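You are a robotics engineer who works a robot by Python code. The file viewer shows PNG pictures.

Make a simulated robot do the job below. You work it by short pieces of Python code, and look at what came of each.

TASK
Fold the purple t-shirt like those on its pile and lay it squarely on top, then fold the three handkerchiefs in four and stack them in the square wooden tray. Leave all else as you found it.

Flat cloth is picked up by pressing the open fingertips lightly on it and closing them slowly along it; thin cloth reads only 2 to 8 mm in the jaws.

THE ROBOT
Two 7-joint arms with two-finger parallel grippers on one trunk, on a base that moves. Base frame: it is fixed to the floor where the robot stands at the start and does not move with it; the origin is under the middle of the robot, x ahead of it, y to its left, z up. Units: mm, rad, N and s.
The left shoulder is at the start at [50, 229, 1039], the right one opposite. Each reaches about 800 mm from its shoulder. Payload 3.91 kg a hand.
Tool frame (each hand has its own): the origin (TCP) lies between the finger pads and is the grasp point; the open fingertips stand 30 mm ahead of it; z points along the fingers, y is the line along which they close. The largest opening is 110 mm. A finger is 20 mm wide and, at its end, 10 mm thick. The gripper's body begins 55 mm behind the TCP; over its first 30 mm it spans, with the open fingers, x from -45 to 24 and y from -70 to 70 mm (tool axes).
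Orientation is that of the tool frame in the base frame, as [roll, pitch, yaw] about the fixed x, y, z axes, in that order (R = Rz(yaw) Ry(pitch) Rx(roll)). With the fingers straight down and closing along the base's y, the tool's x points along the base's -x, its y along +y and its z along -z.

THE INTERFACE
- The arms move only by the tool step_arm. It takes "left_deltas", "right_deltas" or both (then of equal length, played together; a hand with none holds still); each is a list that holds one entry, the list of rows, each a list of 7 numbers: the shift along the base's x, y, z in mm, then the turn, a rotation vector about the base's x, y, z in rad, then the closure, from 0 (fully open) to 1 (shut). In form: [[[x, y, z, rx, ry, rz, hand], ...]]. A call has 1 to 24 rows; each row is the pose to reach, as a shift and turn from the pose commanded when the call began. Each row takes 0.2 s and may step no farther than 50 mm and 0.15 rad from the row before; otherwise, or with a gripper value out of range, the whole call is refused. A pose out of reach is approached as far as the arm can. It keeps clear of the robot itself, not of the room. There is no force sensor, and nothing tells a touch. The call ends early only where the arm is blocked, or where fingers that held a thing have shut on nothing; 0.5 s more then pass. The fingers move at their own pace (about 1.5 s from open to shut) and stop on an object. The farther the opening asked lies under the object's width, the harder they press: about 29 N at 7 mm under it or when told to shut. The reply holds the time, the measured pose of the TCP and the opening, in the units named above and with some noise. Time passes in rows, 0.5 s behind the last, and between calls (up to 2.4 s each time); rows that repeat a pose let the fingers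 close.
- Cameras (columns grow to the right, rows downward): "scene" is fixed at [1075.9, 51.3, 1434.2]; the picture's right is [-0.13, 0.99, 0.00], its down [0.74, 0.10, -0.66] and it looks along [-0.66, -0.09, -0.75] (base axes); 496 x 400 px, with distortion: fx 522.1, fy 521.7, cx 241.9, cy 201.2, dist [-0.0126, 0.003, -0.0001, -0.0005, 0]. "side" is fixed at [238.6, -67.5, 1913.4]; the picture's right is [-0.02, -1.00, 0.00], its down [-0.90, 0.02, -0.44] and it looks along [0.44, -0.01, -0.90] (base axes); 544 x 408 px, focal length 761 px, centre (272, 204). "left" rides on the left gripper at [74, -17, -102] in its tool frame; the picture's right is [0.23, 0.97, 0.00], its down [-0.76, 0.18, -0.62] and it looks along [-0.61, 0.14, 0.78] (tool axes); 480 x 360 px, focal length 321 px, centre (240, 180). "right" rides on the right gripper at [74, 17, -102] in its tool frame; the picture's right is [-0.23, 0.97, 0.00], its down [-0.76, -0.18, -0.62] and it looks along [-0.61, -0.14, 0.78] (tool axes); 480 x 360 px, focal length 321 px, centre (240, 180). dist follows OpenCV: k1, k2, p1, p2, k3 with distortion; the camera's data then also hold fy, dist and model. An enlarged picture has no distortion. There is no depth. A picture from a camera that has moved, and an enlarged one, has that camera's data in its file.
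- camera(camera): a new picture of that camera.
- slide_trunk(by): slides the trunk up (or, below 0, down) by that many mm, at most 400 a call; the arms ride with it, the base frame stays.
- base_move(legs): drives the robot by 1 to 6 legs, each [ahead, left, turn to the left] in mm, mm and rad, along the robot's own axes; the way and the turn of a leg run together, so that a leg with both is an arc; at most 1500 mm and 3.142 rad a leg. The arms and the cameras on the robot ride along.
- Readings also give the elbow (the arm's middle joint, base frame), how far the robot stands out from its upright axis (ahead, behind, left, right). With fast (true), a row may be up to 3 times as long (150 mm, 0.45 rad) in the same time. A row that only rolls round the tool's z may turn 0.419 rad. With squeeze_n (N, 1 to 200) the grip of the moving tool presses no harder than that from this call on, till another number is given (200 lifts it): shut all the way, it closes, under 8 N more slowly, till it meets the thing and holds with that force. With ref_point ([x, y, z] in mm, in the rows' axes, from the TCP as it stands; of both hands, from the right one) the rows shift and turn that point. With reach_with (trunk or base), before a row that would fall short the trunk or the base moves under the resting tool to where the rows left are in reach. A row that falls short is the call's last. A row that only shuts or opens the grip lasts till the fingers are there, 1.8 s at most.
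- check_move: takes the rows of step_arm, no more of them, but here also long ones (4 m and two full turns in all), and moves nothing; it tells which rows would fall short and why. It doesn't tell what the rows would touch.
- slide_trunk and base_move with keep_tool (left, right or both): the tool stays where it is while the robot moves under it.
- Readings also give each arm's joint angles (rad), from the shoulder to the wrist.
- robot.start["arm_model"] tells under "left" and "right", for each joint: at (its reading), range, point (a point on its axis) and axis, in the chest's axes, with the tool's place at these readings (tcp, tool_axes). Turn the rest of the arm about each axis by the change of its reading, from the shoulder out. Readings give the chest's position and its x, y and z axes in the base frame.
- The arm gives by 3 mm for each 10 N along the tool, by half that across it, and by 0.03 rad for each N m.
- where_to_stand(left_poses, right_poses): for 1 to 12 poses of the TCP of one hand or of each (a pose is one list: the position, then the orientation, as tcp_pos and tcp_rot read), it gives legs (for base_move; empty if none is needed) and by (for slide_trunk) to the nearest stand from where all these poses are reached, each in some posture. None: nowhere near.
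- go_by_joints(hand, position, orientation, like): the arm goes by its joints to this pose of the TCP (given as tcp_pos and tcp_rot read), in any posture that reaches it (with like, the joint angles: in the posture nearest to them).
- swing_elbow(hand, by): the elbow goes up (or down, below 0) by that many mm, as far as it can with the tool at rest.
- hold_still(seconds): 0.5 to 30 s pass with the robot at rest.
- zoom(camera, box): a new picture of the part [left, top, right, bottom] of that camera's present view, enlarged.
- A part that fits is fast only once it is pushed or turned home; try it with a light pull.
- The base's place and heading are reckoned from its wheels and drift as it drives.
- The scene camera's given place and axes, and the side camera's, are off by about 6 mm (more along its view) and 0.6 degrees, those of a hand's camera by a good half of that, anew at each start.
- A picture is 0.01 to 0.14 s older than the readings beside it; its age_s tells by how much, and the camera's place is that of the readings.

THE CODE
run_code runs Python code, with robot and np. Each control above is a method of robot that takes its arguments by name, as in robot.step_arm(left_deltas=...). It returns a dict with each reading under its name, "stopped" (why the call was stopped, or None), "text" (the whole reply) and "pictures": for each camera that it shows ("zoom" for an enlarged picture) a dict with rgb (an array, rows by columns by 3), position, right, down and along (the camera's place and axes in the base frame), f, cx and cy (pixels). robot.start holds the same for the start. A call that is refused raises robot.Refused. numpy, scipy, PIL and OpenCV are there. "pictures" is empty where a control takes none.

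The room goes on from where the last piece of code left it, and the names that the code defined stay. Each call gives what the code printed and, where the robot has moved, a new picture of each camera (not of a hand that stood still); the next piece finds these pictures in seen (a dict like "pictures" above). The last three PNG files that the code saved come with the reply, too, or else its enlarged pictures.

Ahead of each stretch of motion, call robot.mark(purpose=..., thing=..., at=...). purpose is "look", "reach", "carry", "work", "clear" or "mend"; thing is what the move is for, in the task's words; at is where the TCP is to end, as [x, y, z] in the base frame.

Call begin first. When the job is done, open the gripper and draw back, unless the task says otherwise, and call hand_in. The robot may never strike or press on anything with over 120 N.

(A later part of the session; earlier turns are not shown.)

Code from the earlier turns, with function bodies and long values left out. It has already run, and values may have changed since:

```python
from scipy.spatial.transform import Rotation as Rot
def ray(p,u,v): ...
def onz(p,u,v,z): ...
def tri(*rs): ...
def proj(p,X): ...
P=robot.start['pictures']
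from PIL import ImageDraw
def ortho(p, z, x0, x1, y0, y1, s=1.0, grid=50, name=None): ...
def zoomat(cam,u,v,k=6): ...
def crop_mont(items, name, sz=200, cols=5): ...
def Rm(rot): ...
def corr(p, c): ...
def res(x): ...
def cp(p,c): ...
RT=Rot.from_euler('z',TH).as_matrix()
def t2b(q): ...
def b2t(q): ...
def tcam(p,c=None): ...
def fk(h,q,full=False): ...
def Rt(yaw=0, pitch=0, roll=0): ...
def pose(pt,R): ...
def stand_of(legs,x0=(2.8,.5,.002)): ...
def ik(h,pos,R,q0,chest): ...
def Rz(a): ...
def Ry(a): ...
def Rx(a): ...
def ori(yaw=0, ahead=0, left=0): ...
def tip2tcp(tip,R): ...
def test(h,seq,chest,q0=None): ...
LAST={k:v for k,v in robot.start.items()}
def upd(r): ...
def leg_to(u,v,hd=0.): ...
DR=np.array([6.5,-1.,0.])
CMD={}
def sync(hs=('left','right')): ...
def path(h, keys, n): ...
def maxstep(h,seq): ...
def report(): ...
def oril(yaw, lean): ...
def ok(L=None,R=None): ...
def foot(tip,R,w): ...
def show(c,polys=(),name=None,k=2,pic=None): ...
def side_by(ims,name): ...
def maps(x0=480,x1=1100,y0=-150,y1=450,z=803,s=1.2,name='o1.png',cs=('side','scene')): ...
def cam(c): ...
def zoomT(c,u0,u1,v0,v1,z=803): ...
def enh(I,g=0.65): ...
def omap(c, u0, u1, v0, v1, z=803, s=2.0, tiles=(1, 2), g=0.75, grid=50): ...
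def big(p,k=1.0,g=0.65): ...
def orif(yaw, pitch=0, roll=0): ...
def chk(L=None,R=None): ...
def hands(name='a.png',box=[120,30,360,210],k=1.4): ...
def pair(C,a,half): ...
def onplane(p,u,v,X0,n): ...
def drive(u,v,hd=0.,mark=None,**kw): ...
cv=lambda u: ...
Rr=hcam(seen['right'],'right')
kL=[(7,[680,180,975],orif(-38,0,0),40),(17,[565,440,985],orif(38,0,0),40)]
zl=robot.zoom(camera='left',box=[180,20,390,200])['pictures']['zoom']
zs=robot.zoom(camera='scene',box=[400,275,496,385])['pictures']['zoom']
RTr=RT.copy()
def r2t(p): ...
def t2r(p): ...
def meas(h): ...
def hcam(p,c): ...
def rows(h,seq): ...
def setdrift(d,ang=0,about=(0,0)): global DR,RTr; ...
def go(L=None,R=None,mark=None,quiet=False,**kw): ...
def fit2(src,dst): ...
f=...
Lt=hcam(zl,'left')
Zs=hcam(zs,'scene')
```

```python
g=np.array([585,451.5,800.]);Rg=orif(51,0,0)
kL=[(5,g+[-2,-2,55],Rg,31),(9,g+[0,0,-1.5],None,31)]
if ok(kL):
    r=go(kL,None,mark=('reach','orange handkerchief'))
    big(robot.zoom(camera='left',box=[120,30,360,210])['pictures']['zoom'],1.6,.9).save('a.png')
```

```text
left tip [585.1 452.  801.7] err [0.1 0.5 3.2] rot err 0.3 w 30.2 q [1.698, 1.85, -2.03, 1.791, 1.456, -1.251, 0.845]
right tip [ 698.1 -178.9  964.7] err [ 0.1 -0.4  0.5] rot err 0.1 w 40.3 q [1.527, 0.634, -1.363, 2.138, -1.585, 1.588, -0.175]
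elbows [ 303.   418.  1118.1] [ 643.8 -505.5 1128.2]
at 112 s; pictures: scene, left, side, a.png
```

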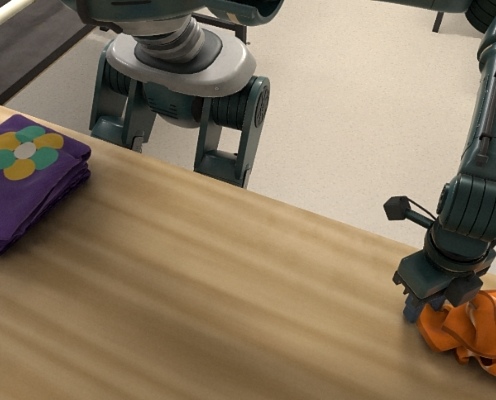

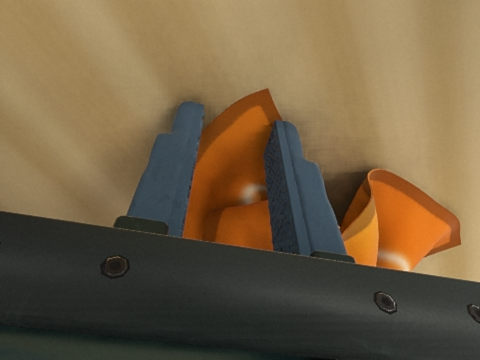

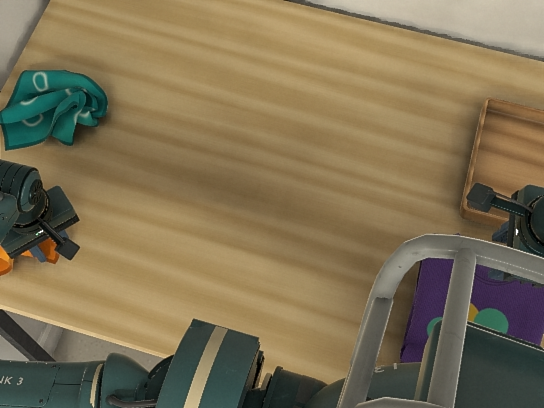

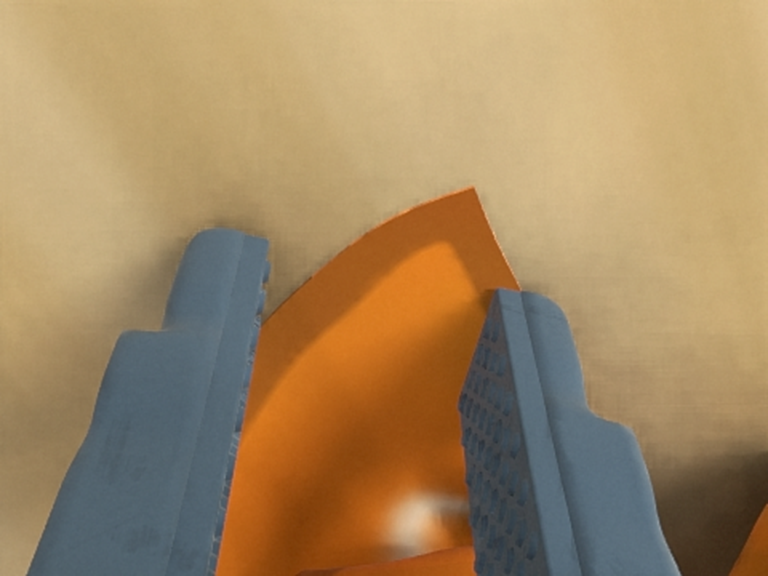

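```python
r=go([(5,None,None,0),(7,None,None,0)],None,mark=('work','orange handkerchief'))
big(robot.zoom(camera='left',box=[120,30,360,210])['pictures']['zoom'],1.4,.9).save('a.png')
kL=[(5,[600,440,930],orif(30,5,0),None),(12,[680,310,1120],orif(-15,20,0),None),(18,[740,165,1205],orif(-50,35,0),None),(20,None,None,None)]
if LAST['left_width']>0.4 and ok(kL):
    r=go(kL,None,mark=('carry','orange handkerchief'))
    big(cam('scene'),1.8,.9).save('b.png');big(cam('side'),1.8,.9).save('c.png')
```

```text
left tip [585.3 452.5 801.8] err [0.3 1.  3.3] rot err 0.6 w 6.2 q [1.696, 1.852, -2.028, 1.794, 1.45, -1.25, 0.853]
right tip [ 698.1 -178.8  964.7] err [ 0.  -0.4  0.5] rot err 0.1 w 40.3 q [1.527, 0.634, -1.361, 2.138, -1.585, 1.59, -0.175]
elbows [ 303.   418.  1118.1] [ 643.8 -505.5 1128.2]
left tip [ 740.4  165.2 1205. ] err [0.4 0.2 0. ] rot err 0.5 w 1.8 q [2.035, 1.236, -1.265, 1.826, 2.046, -1.623, -0.099]
right tip [ 698.3 -178.4  964.6] err [0.3 0.1 0.4] rot err 0.0 w 40.3 q [1.527, 0.634, -1.363, 2.138, -1.587, 1.588, -0.175]
elbows [ 474.3  403.8 1194.9] [ 643.8 -505.5 1128.2]
at 124 s; pictures: scene, left, side, a.png, b.png, c.png
```

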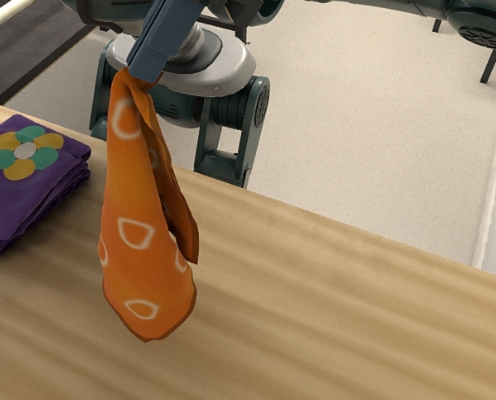

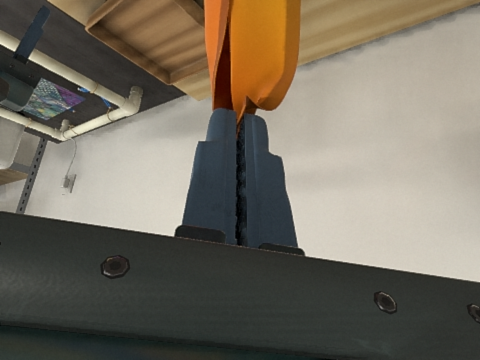

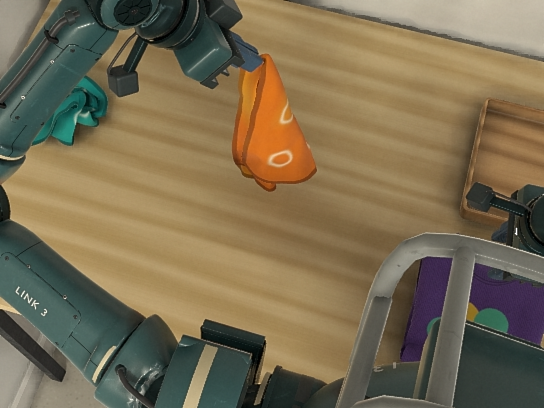

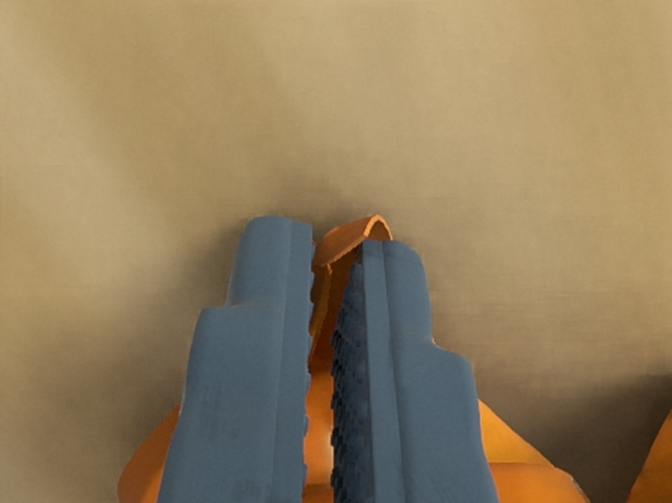

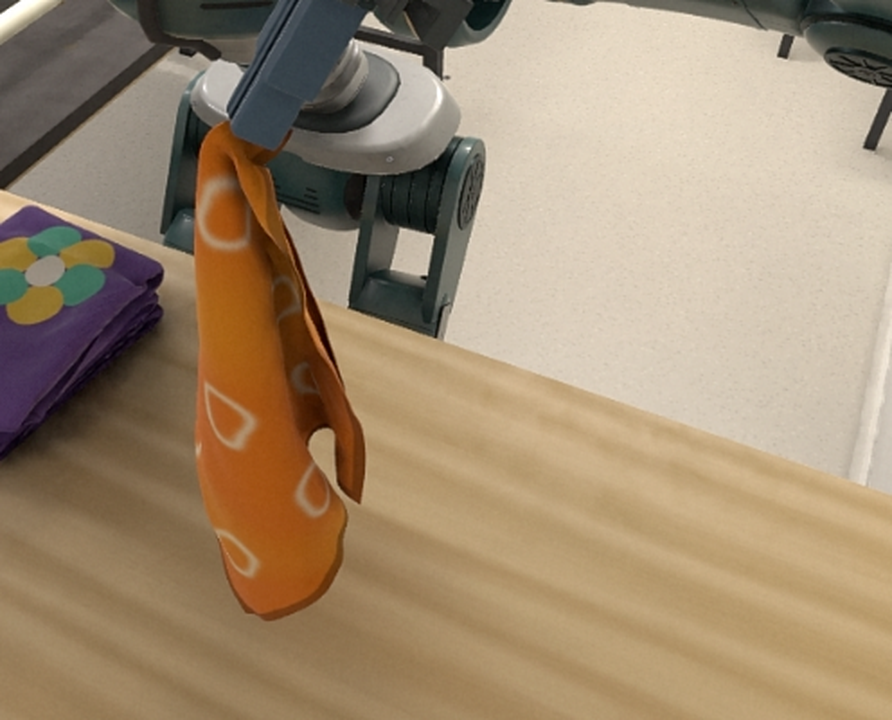

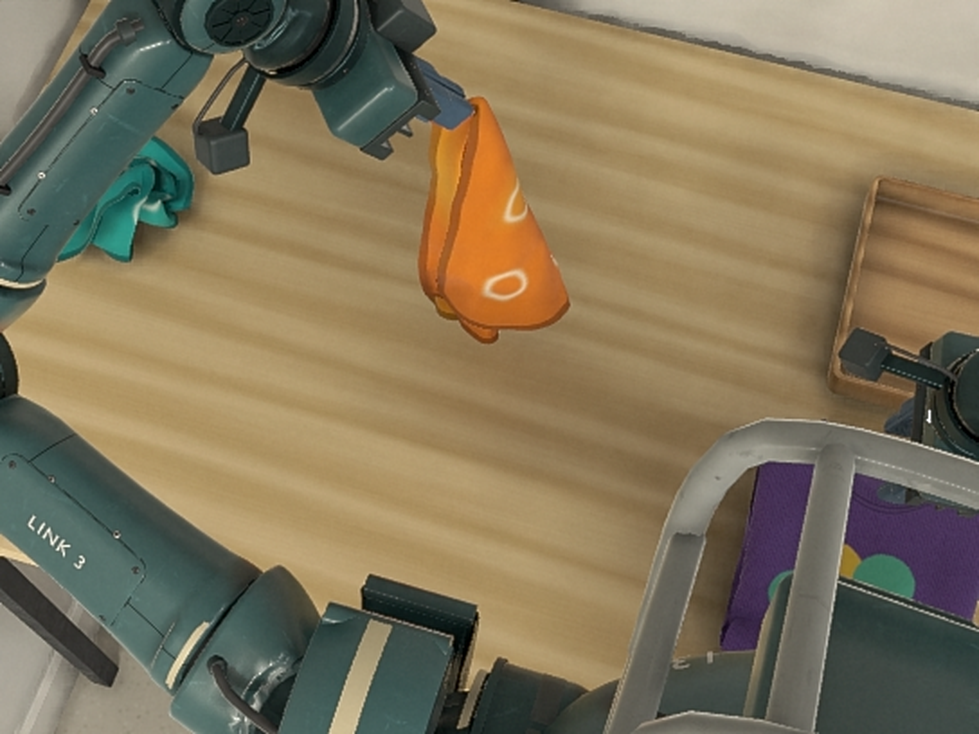

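```python
big(robot.zoom(camera='left',box=[0,0,200,200])['pictures']['zoom'],2,.7).save('a.png')
zs=robot.zoom(camera='side',box=[215,100,335,200])['pictures']['zoom'];zc=robot.zoom(camera='scene',box=[85,190,225,350])['pictures']['zoom']
side_by([big(zs,1.4,.9),big(zc,1.45,.8)],'b.png')
big(robot.zoom(camera='side',box=[0,150,160,320])['pictures']['zoom'],1.2,.9).save('c.png')
```

```text
at 127 s; pictures: a.png, b.png, c.png
```

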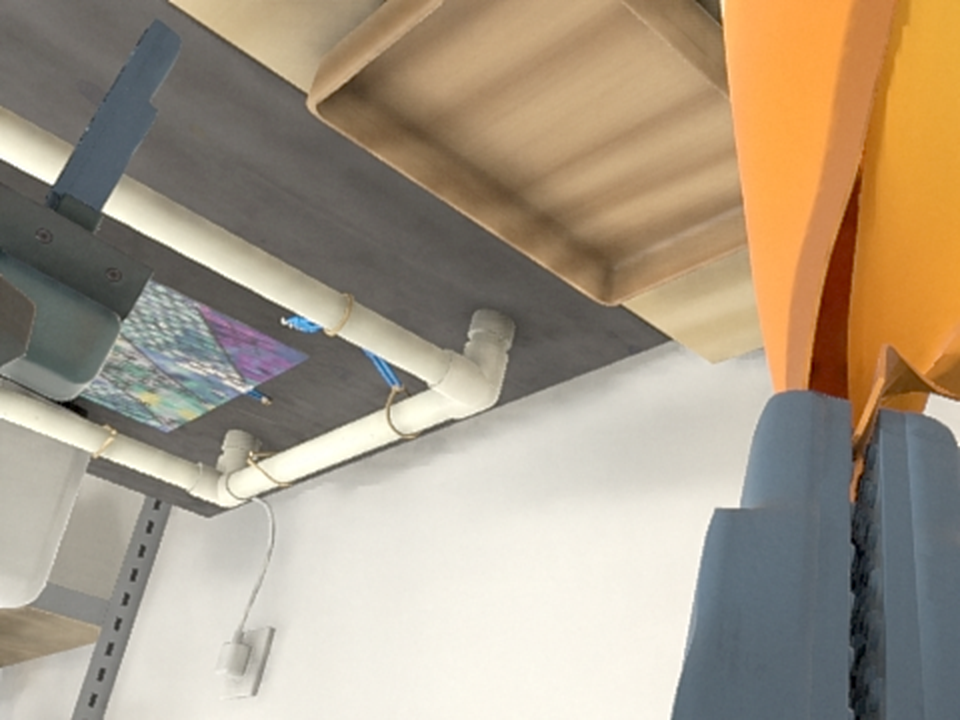

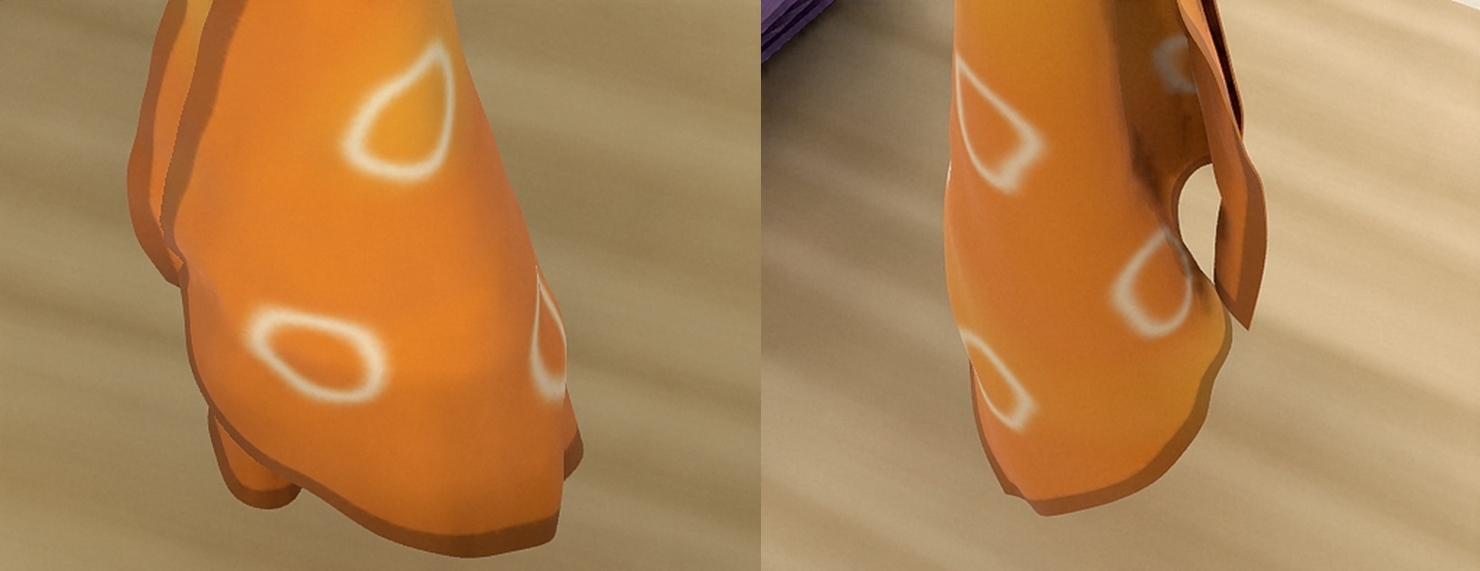

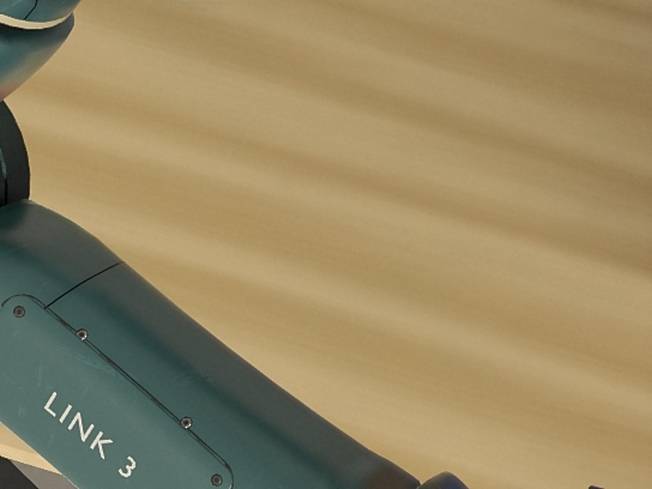

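```python
zs=robot.zoom(camera='side',box=[222,130,272,190])['pictures']['zoom'];zc=robot.zoom(camera='scene',box=[150,205,215,290])['pictures']['zoom']
def epi(I,k,pB,pA,uvs,col=(0,255,255)):
    d=ImageDraw.Draw(I)
    for i,uv in enumerate(uvs):
        o,dd=ray(pA,*uv);zs_=np.arange(820,1120,20);X=np.array([o+dd*(z-o[2])/dd[2] for z in zs_]);q=proj(pB,X)*k
        d.line([tuple(a) for a in q],fill=col,width=1)
        for z,a in zip(zs_,q): d.text((a[0],a[1]),str(z),fill=col)
    return I
Zs=hcam(zs,'side');Zc=hcam(zc,'scene')
Ia=big(zs,1.45,.9);Ib=big(zc,1.5,.8)
C0=hcam(cam('scene'),'scene');o,d=ray(C0,360/1.8,503/1.8);uv=proj(Zc,o+500*d)[0];print(uv*1.5)
epi(Ia,1.45,Zs,Zc,[uv]);side_by([Ia,Ib],'a.png')
S1=hcam(cam('side'),'side');print('bottom',tri(ray(S1,488/1.8,342/1.8),ray(C0,266/1.8,619/1.8)))
```

```text
[493.7 518.1]
bottom (array([782.2, 150.7, 811.7]), [8.0, 8.0])
at 127 s; pictures: a.png
```

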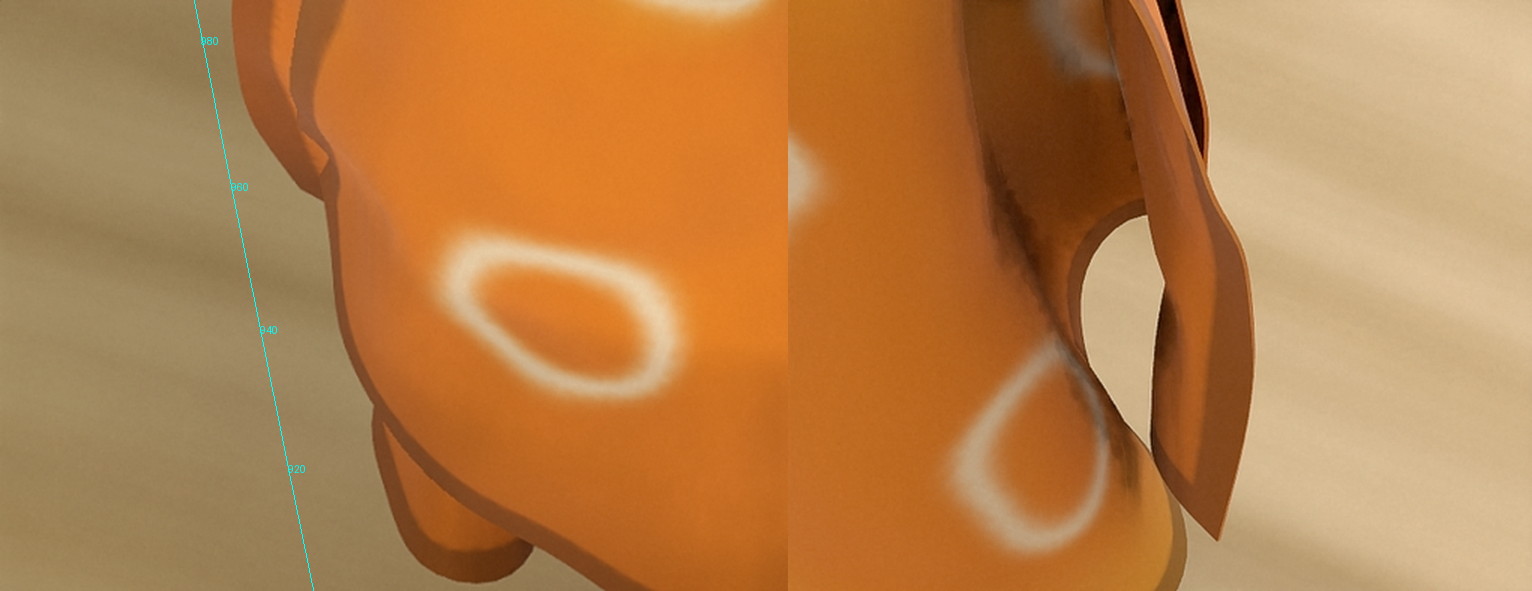

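```python
zs=robot.zoom(camera='side',box=[215,100,335,200])['pictures']['zoom'];zc=robot.zoom(camera='scene',box=[85,150,225,350])['pictures']['zoom']
o,d=ray(Zc,287,361)
Zs=hcam(zs,'side');Zc=hcam(zc,'scene');uv=proj(Zc,o+500*d)[0]
Ia=big(zs,1.5,.9);Ib=big(zc,1.55,.8);epi(Ia,1.5,Zs,Zc,[uv])
epi(Ib,1.55,Zc,Zs,[(178/1.4,286/1.4),(187/1.4,262/1.4),(262/1.4,508/1.4),(555/1.4,540/1.4)])
side_by([Ia,Ib],'a.png');big(cam('right'),1.6).save('b.png')
```

```text
at 127 s; pictures: a.png, b.png
```

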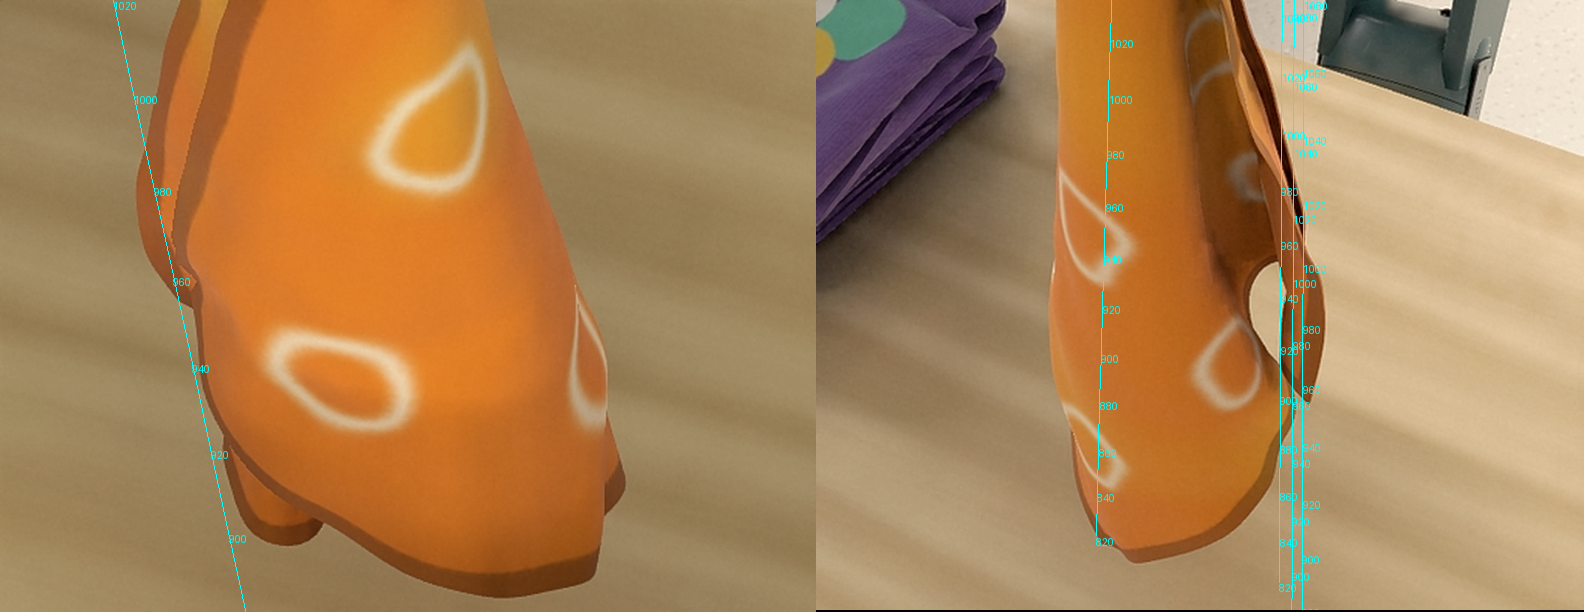

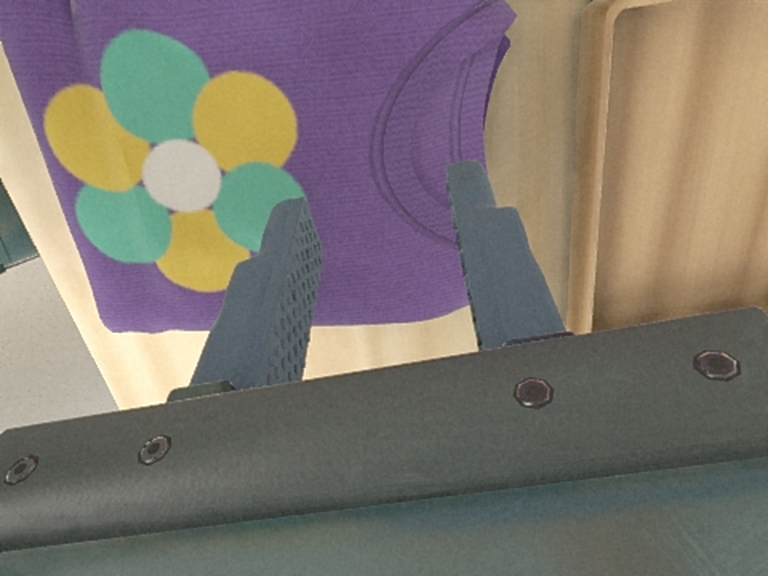

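```python
kL=[(10,[740,160,1208],Rx(-42)@orif(20,0,0),None),(20,[740,150,1212],orif(85,-52,0),None),(22,None,None,None)]
kR=[(10,[700,-110,985],orif(-95,-35,3),44),(20,[700,-20,990],orif(-105,-62,0),44)]
if ok(kL,kR):
    r=go(kL,kR,mark=('reach','orange handkerchief','right'))
```

```text
left tip [ 740.5  150.  1211.9] err [ 0.5 -0.  -0.1] rot err 0.2 w 1.8 q [2.103, 1.143, -1.611, 1.454, 2.627, -1.67, 2.086]
right tip [699.9 -20.2 990.6] err [-0.1 -0.2  0.6] rot err 0.2 w 43.4 q [1.077, 0.595, -1.218, 2.231, -2.135, 0.808, 0.297]
elbows [ 497.2  392.4 1209.1] [ 620.8 -496.1 1015.1]
at 131 s; pictures: scene, right, left, side
```

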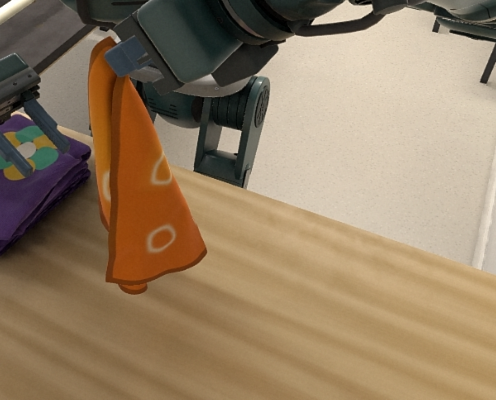

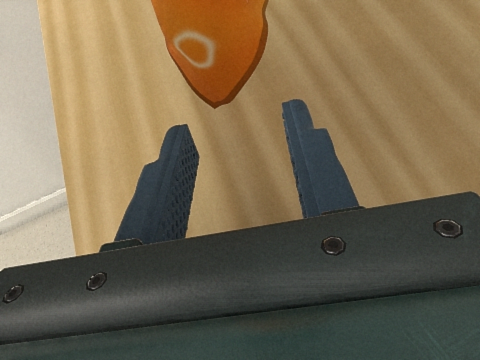

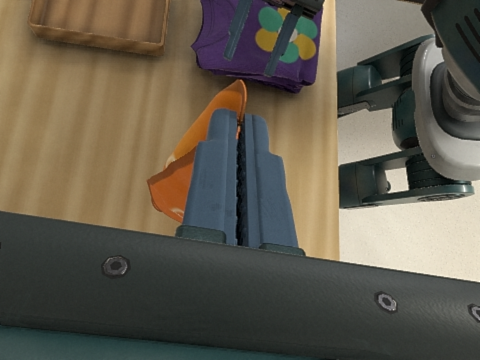

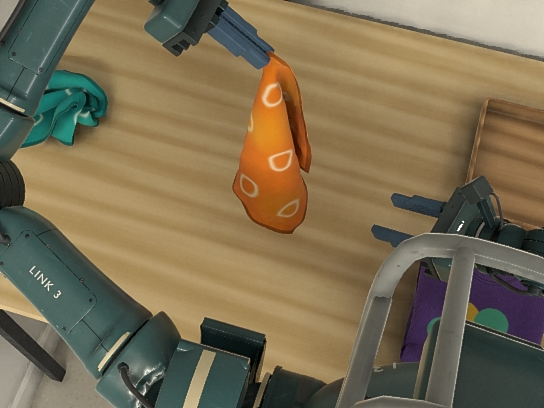

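```python
zs=robot.zoom(camera='side',box=[220,110,330,240])['pictures']['zoom'];zc=robot.zoom(camera='scene',box=[80,160,220,310])['pictures']['zoom']
Zs=hcam(zs,'side');Zc=hcam(zc,'scene');S1=hcam(cam('side'),'side');C0=hcam(cam('scene'),'scene')
def tozoom(Z,p,u,v):
    o,d=ray(p,u,v);return proj(Z,o+500*d)[0]
Ia=big(zs,1.5,.9);Ib=big(zc,1.55,.7)
epi(Ia,1.5,Zs,C0,[(106.5,281.5),(106,231)]);epi(Ib,1.55,Zc,S1,[(308,173)])
side_by([Ia,Ib],'a.png');big(robot.zoom(camera='left',box=[130,60,290,240])['pictures']['zoom'],1.6,.8).save('b.png')
```

```text
at 133 s; pictures: a.png, b.png
```

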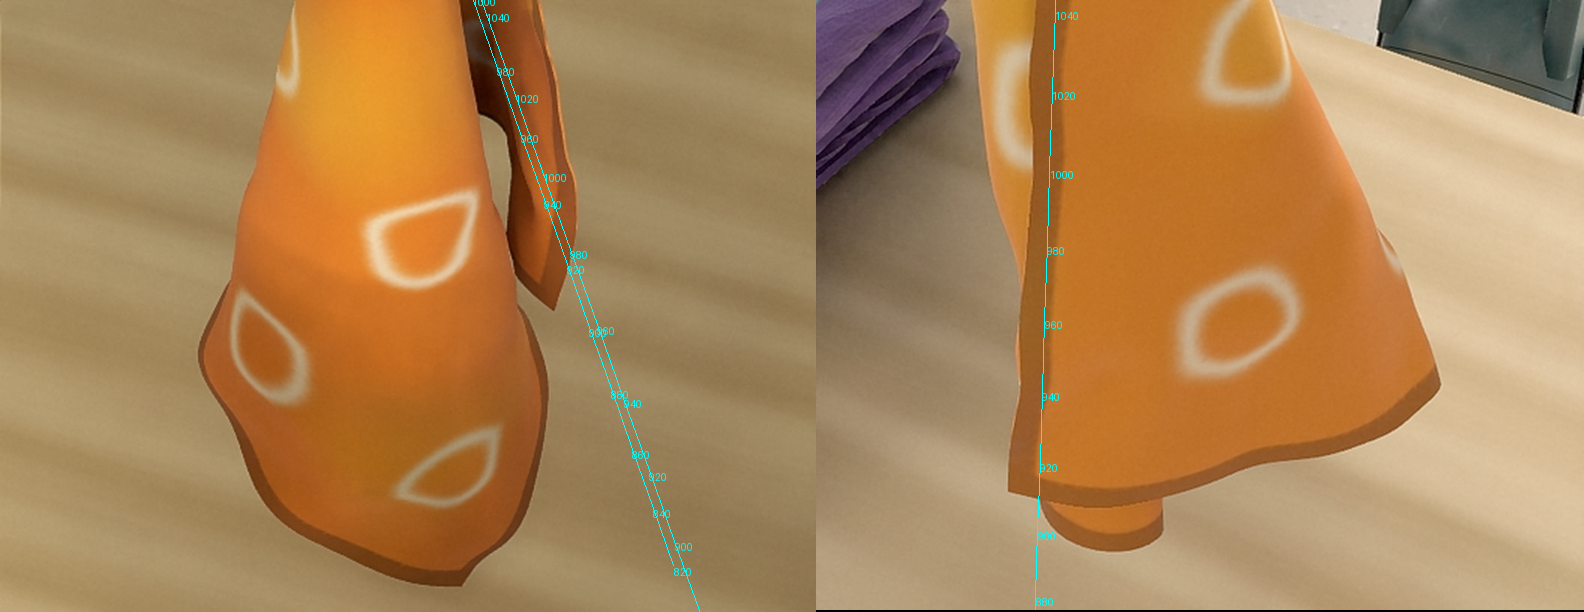

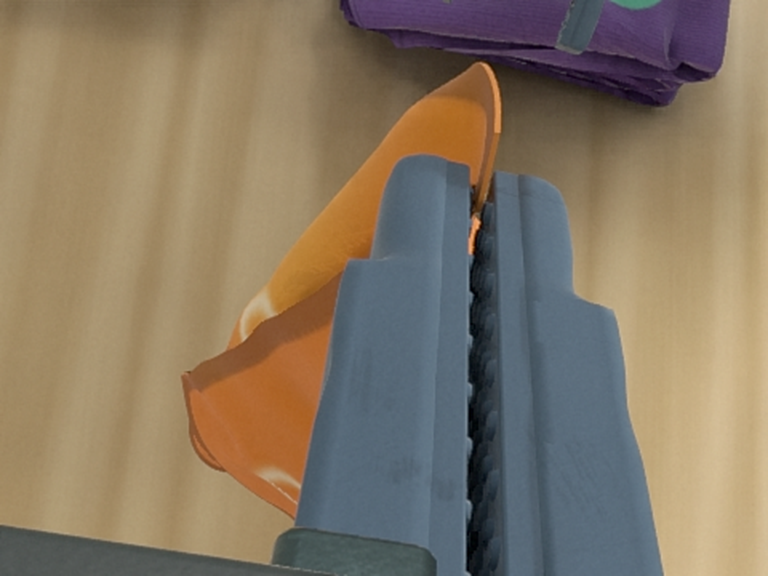

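```python
zl=robot.zoom(camera='left',box=[135,150,205,225])['pictures']['zoom'];Zl=hcam(zl,'left')
Il=big(zl,1.7,.8)
epi(Il,1.7,Zl,Zc,[((1009-816)/1.55,492/1.55)]);epi(Il,1.7,Zl,Zs,[(555/1.5,309/1.5)],col=(255,255,0))
zs2=robot.zoom(camera='side',box=[280,100,330,185])['pictures']['zoom'];zc2=robot.zoom(camera='scene',box=[85,195,135,295])['pictures']['zoom']
side_by([Il,big(zs2,1.5,.8)],'a.png');big(zc2,1.8,.6).save('b.png')
zr=robot.zoom(camera='right',box=[130,0,300,120])['pictures']['zoom'];big(zr,1.5,.8).save('c.png')
```

```text
at 133 s; pictures: a.png, b.png, c.png
```

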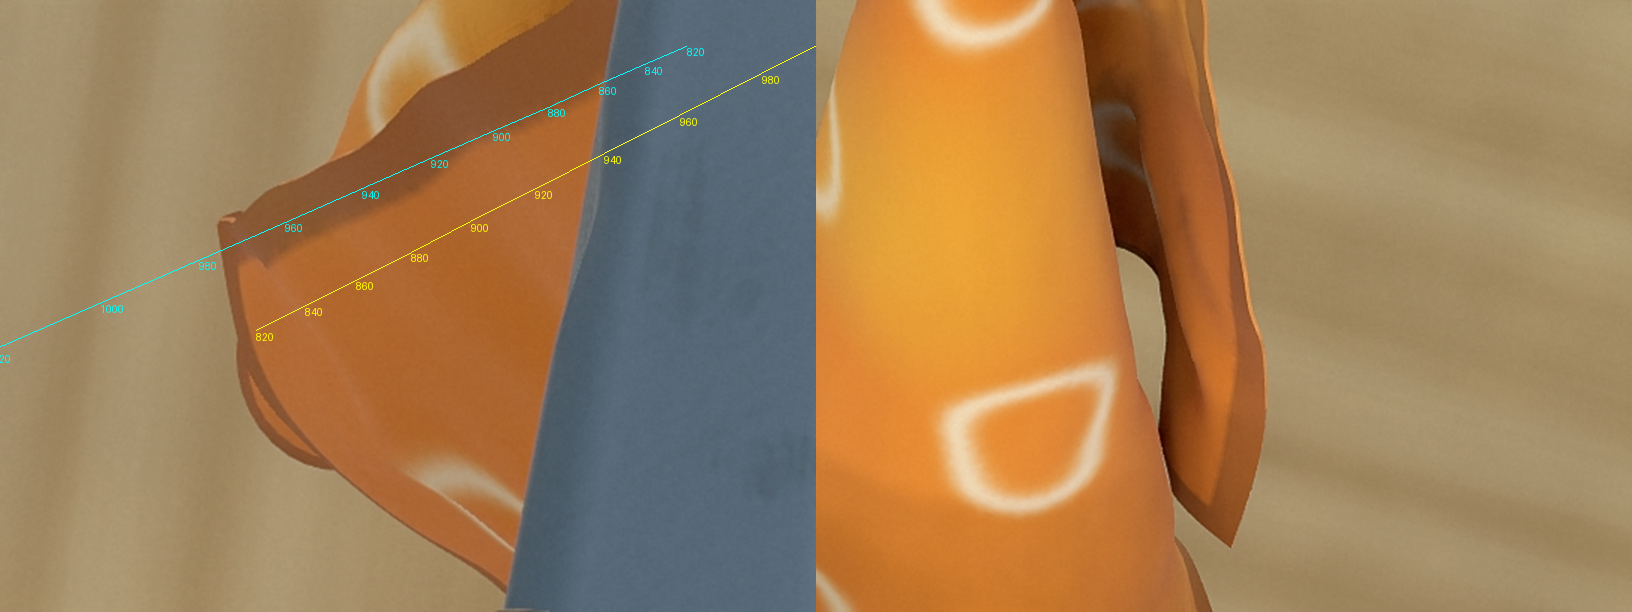

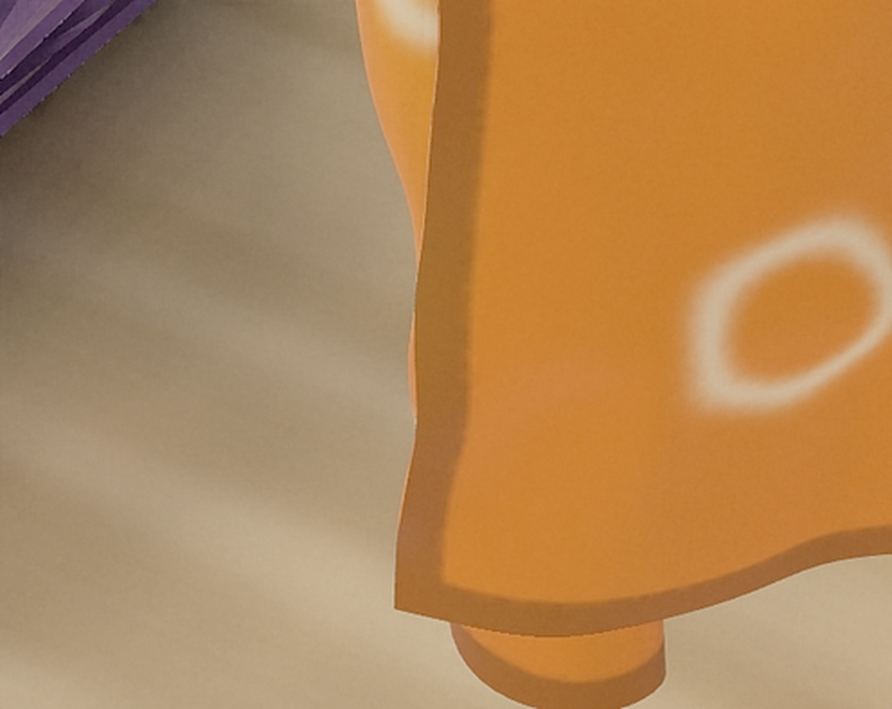

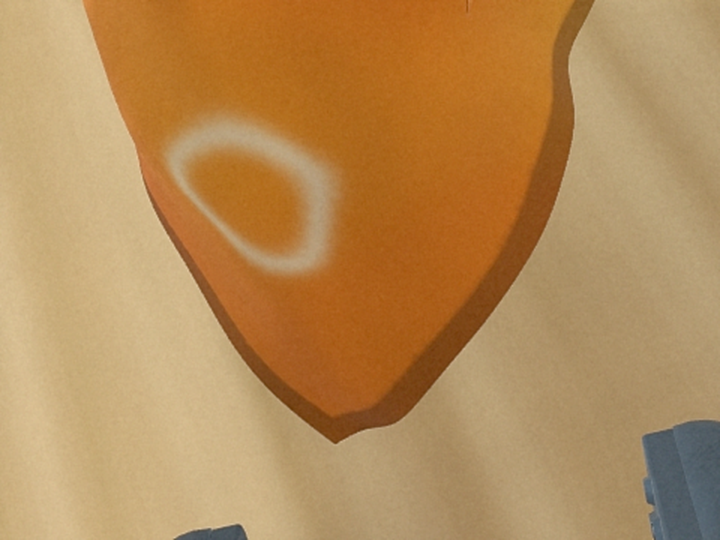

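```python
Zr=hcam(zr,'right');Zs2=hcam(zs2,'side');Zc2=hcam(zc2,'scene')
c1=tri(ray(Zr,468/1.5,12/1.5),ray(Zs2,(1231-816)/1.5,547/1.5));c2=tri(ray(Zl,219/1.7,222/1.7),ray(Zc2,395/1.8,609/1.8))
print('inner',c1,'outer',c2,'bottom',tri(ray(Zr,337/1.5,442/1.5),ray(Zs,462/1.5,586/1.5)))
print(proj(Zs2,c2[0])*1.5+[816,0],proj(hcam(cam('right'),'right'),c2[0]),proj(Zc2,c1[0])*1.8)
# points along the lower hem of the outer flap: scene rays cut by left-camera picks
for a in[(240,350),(300,445),(400,520),(500,590)]:
    o,d=ray(Zl,a[0]/1.7,a[1]/1.7);print(a,[ (z,(proj(Zc,o+d*(z-o[2])/d[2])[0]*1.55+[816,0]).round().tolist()) for z in(950,960,970,980,990)],onz(Zl,a[0]/1.7,a[1]/1.7,970))
big(robot.zoom(camera='right',box=[200,0,290,40])['pictures']['zoom'],1.5,.8).save('c.png')
```

```text
inner (array([741. ,  96.3, 960.9]), [0.5, 0.5]) outer (array([804.4, 123.6, 973.3]), [1.8, 1.8]) bottom (array([689.4, 107.6, 861.4]), [0.3, 0.3])
[[1186.3  207.5]] [[305.  -73.6]] [[484.5 283.7]]
(240, 350) [(950, [1062.0, 553.0]), (960, [1063.0, 532.0]), (970, [1064.0, 510.0]), (980, [1065.0, 488.0]), (990, [1066.0, 465.0])] [800.7 139.4 970. ]
(300, 445) [(950, [1127.0, 541.0]), (960, [1127.0, 520.0]), (970, [1127.0, 499.0]), (980, [1128.0, 477.0]), (990, [1128.0, 454.0])] [791.1 152.1 970. ]
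(400, 520) [(950, [1191.0, 509.0]), (960, [1190.0, 488.0]), (970, [1190.0, 467.0]), (980, [1189.0, 446.0]), (990, [1189.0, 424.0])] [776.3 161.6 970. ]
(500, 590) [(950, [1251.0, 476.0]), (960, [1249.0, 456.0]), (970, [1248.0, 436.0]), (980, [1247.0, 415.0]), (990, [1246.0, 394.0])] [761.6 170.4 970. ]
at 133 s; pictures: c.png
```

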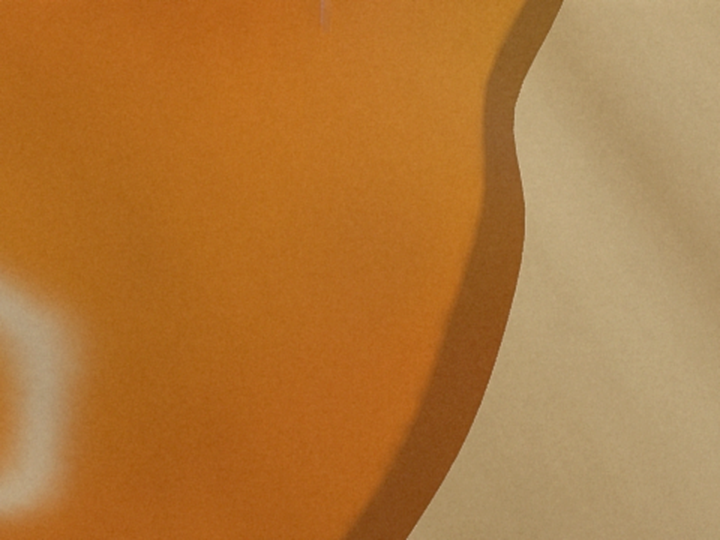

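```python
def axesR(z,x):
    z=np.array(z,float);z/=np.linalg.norm(z);x=np.array(x,float);x-=z*(x@z);x/=np.linalg.norm(x)
    return np.stack([x,np.cross(z,x),z],1)
def dirv(az,down): return np.array([np.cos(np.radians(az))*np.cos(np.radians(down)),np.sin(np.radians(az))*np.cos(np.radians(down)),-np.sin(np.radians(down))])
zf=dirv(102,18);Rg=axesR(zf,[-0.25,0.09,0.96]);g=c2[0]+21*dirv(105,0)+np.array([-2,0,8]);print(g)
kR=[(6,g-75*zf,Rg,38),(11,g,None,38)]
if ok(None,kR):
    r=go(None,kR,mark=('reach','orange handkerchief'))
    side_by([big(cam('right'),1.6,.8),big(robot.zoom(camera='scene',box=[40,210,180,320])['pictures']['zoom'],1.45,.8)],'a.png')
```

```text
[796.9 143.8 981.3]
left tip [ 740.5  150.1 1211.9] err [ 0.5  0.1 -0.1] rot err 0.3 w 1.8 q [2.103, 1.143, -1.609, 1.454, 2.627, -1.67, 2.084]
right tip [797.3 144.6 981.5] err [0.4 0.7 0.2] rot err 0.1 w 37.2 q [1.126, -0.066, -1.107, 1.063, -1.18, 0.922, -1.319]
elbows [ 497.2  392.4 1209.1] [ 661.4 -299.2 1011. ]
at 136 s; pictures: scene, right, side, a.png
```

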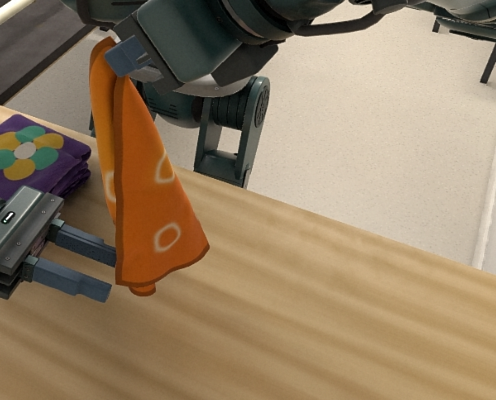

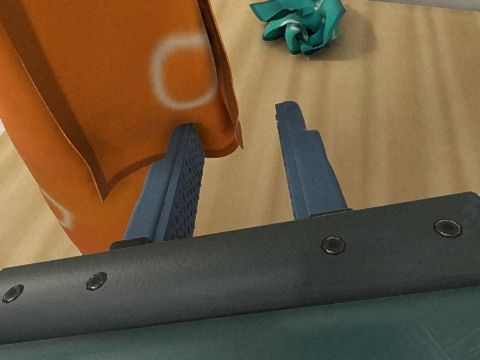

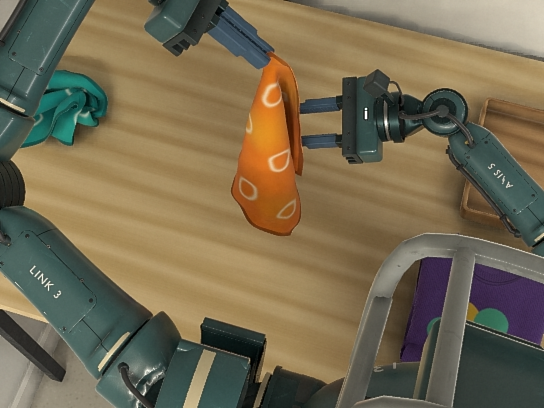

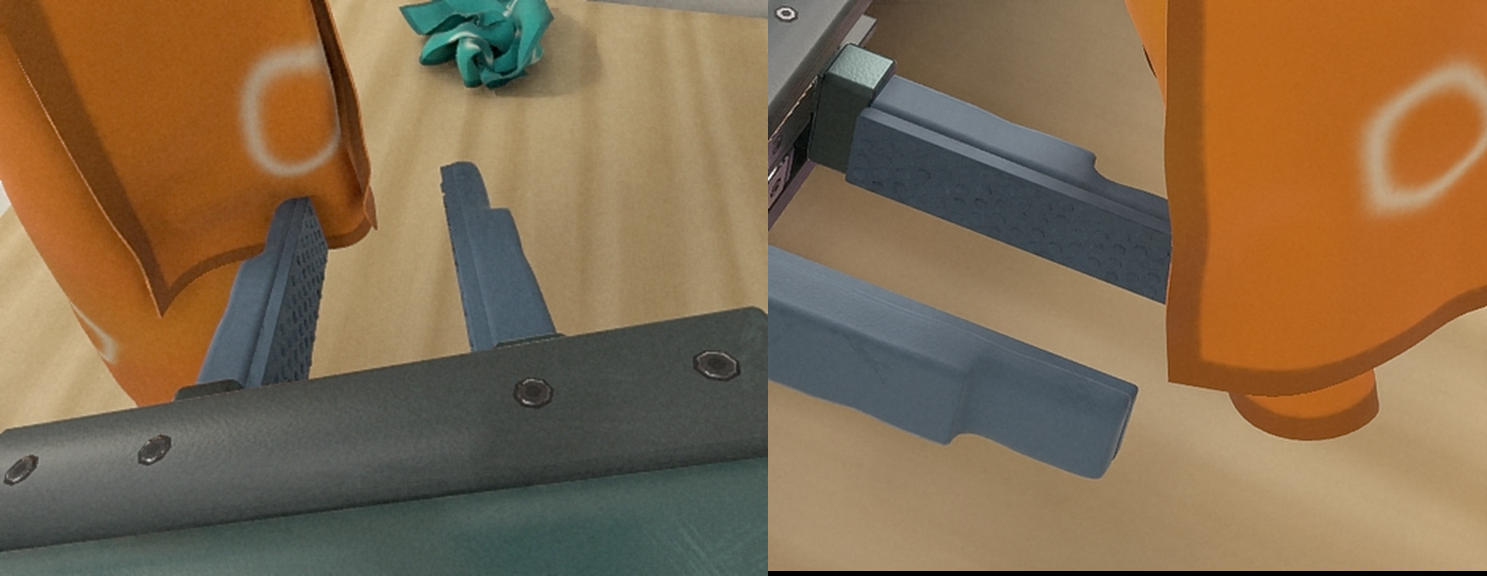

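```python
zr=robot.zoom(camera='right',box=[150,50,330,185])['pictures']['zoom'];zc=robot.zoom(camera='scene',box=[70,230,170,310])['pictures']['zoom'];zs=robot.zoom(camera='side',box=[270,85,350,185])['pictures']['zoom']
t,R=meas('right');ft=foot(t,R,LAST['right_width'])
side_by([enh(show('right',ft,k=1.6,pic=zr),.8),enh(show('scene',ft,k=1.45,pic=zc),.8)],'a.png')
side_by([enh(show('side',ft,k=1.4,pic=zs),.8),enh(show('left',ft,k=1.6,pic=robot.zoom(camera='left',box=[100,80,280,215])['pictures']['zoom']),.8)],'b.png')
big(robot.zoom(camera='right',box=[230,0,480,130])['pictures']['zoom'],2,.8).save('c.png')
```

```text
at 137 s; pictures: a.png, b.png, c.png
```

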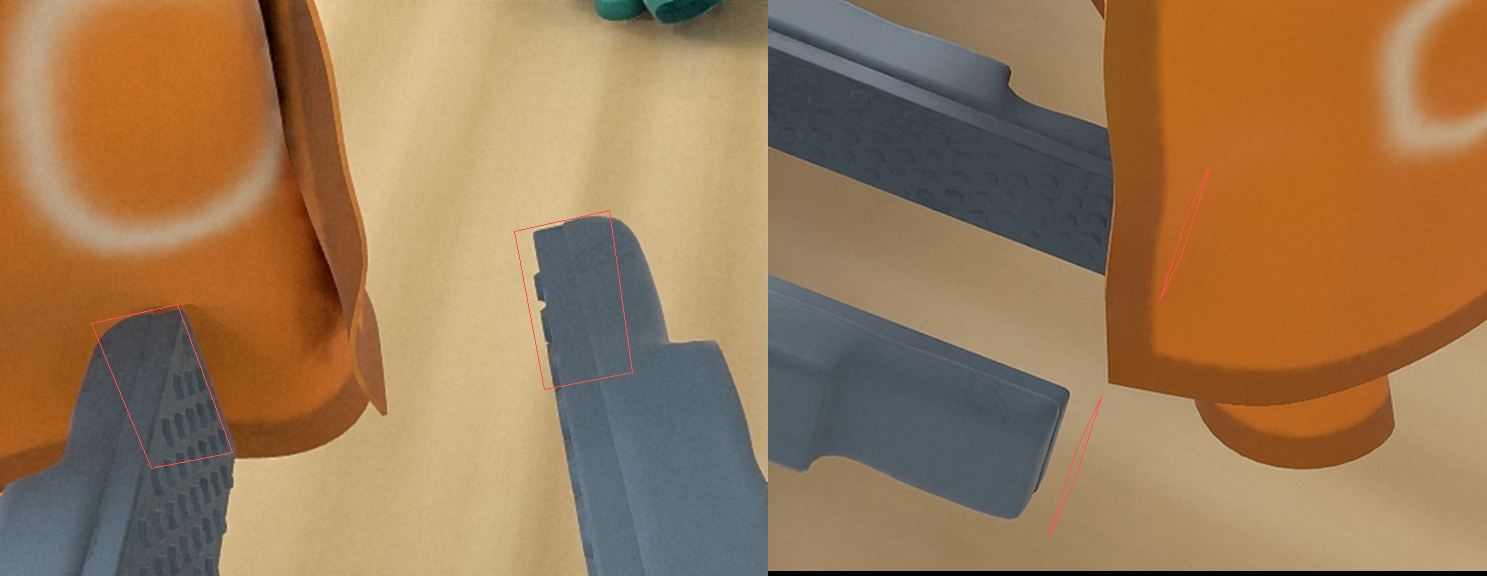

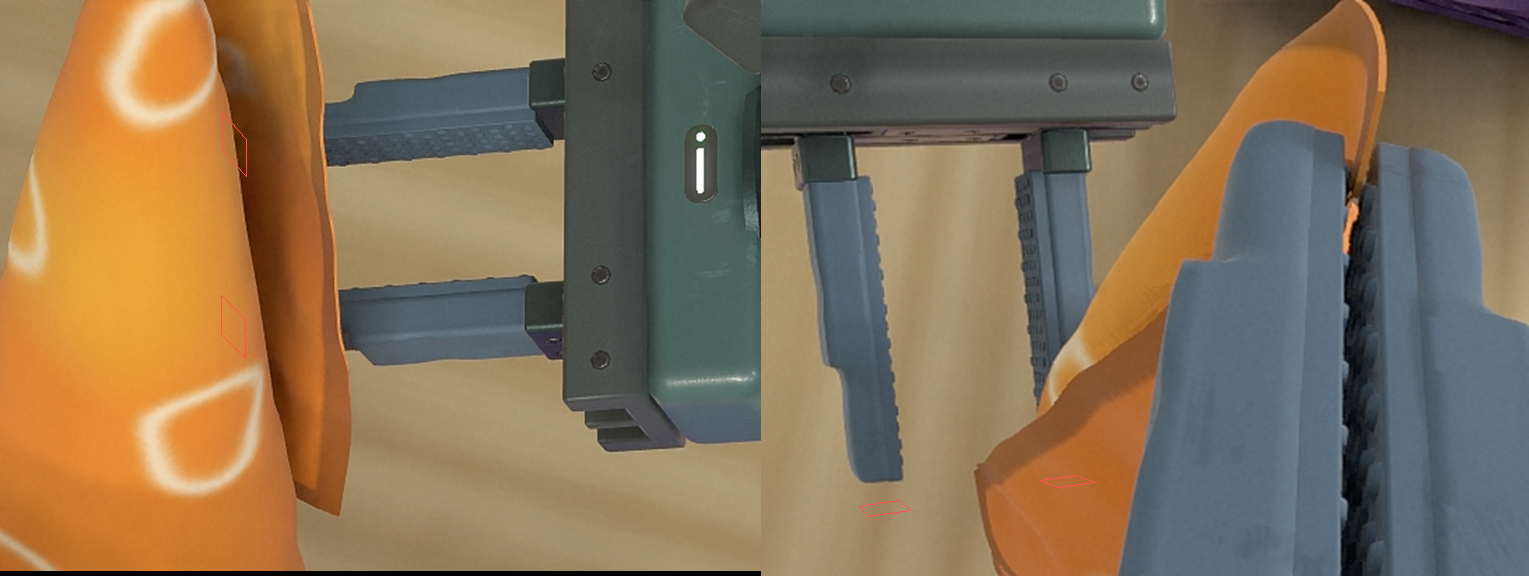

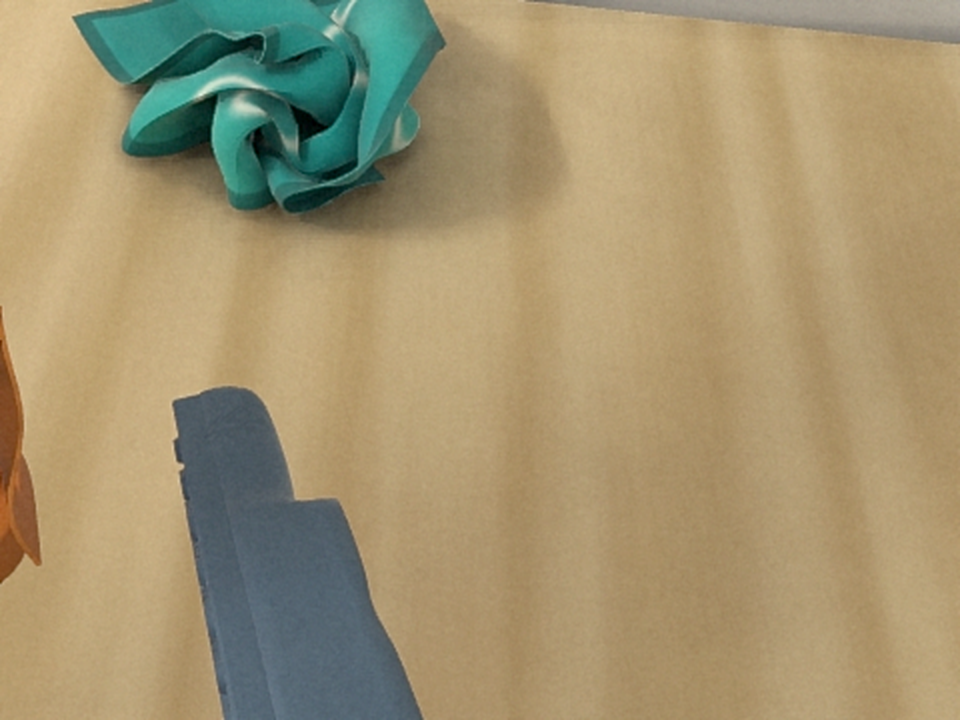

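```python
Zr=hcam(zr,'right');Zc=hcam(zc,'scene');Zl=hcam(robot.zoom(camera='left',box=[100,80,280,215])['pictures']['zoom'],'left')
cs=tri(ray(Zl,(975-761)/1.6,466/1.6),ray(Zc,(1109-768)/1.45,382/1.45));print('corner (left+scene)',cs)
fs=tri(ray(Zl,(901-761)/1.6,480/1.6),ray(Zc,(1069-768)/1.45,390/1.45));fr=t+R@np.array([10,LAST['right_width']/2,0]);print('finger seen',fs,'told',fr)
off=fs[0]-fr;print('in tool',R.T@(cs[0]-off-t))
o,d=ray(Zr,387/1.6,414/1.6);print([ (R.T@(o+d*s-t)).round(1).tolist() for s in(140,150,160,170)])
for a in[(233,458),(300,452),(345,432),(370,400)]:
    o,d=ray(Zr,a[0]/1.6,a[1]/1.6);ol,dl=R.T@(o-t),R.T@d;print(a,[(ol+dl*(xx-ol[0])/dl[0]).round(1).tolist() for xx in(-10,-20,-30)])
```

```text
corner (left+scene) (array([799.3, 136.9, 969.8]), [2.1, 2.1])
finger seen (array([814.1, 146.2, 995.4]), [1.6, 1.6]) told [811.9 152.  994.8]
in tool [-11.7  -3.5   2.1]
[[0.9, 2.6, -15.9], [-4.3, 1.4, -7.5], [-9.6, 0.2, 0.9], [-14.9, -1.0, 9.3]]
(233, 458) [[-10.0, -18.4, -1.2], [-20.0, -22.9, 14.4], [-30.0, -27.3, 30.0]]
(300, 452) [[-10.0, -10.2, -2.8], [-20.0, -13.7, 12.7], [-30.0, -17.2, 28.1]]
(345, 432) [[-10.0, -4.9, -0.5], [-20.0, -7.7, 15.3], [-30.0, -10.6, 31.0]]
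(370, 400) [[-10.0, -1.9, 5.4], [-20.0, -4.4, 21.8], [-30.0, -6.9, 38.2]]
at 137 s; pictures: 381_zoom.png
```

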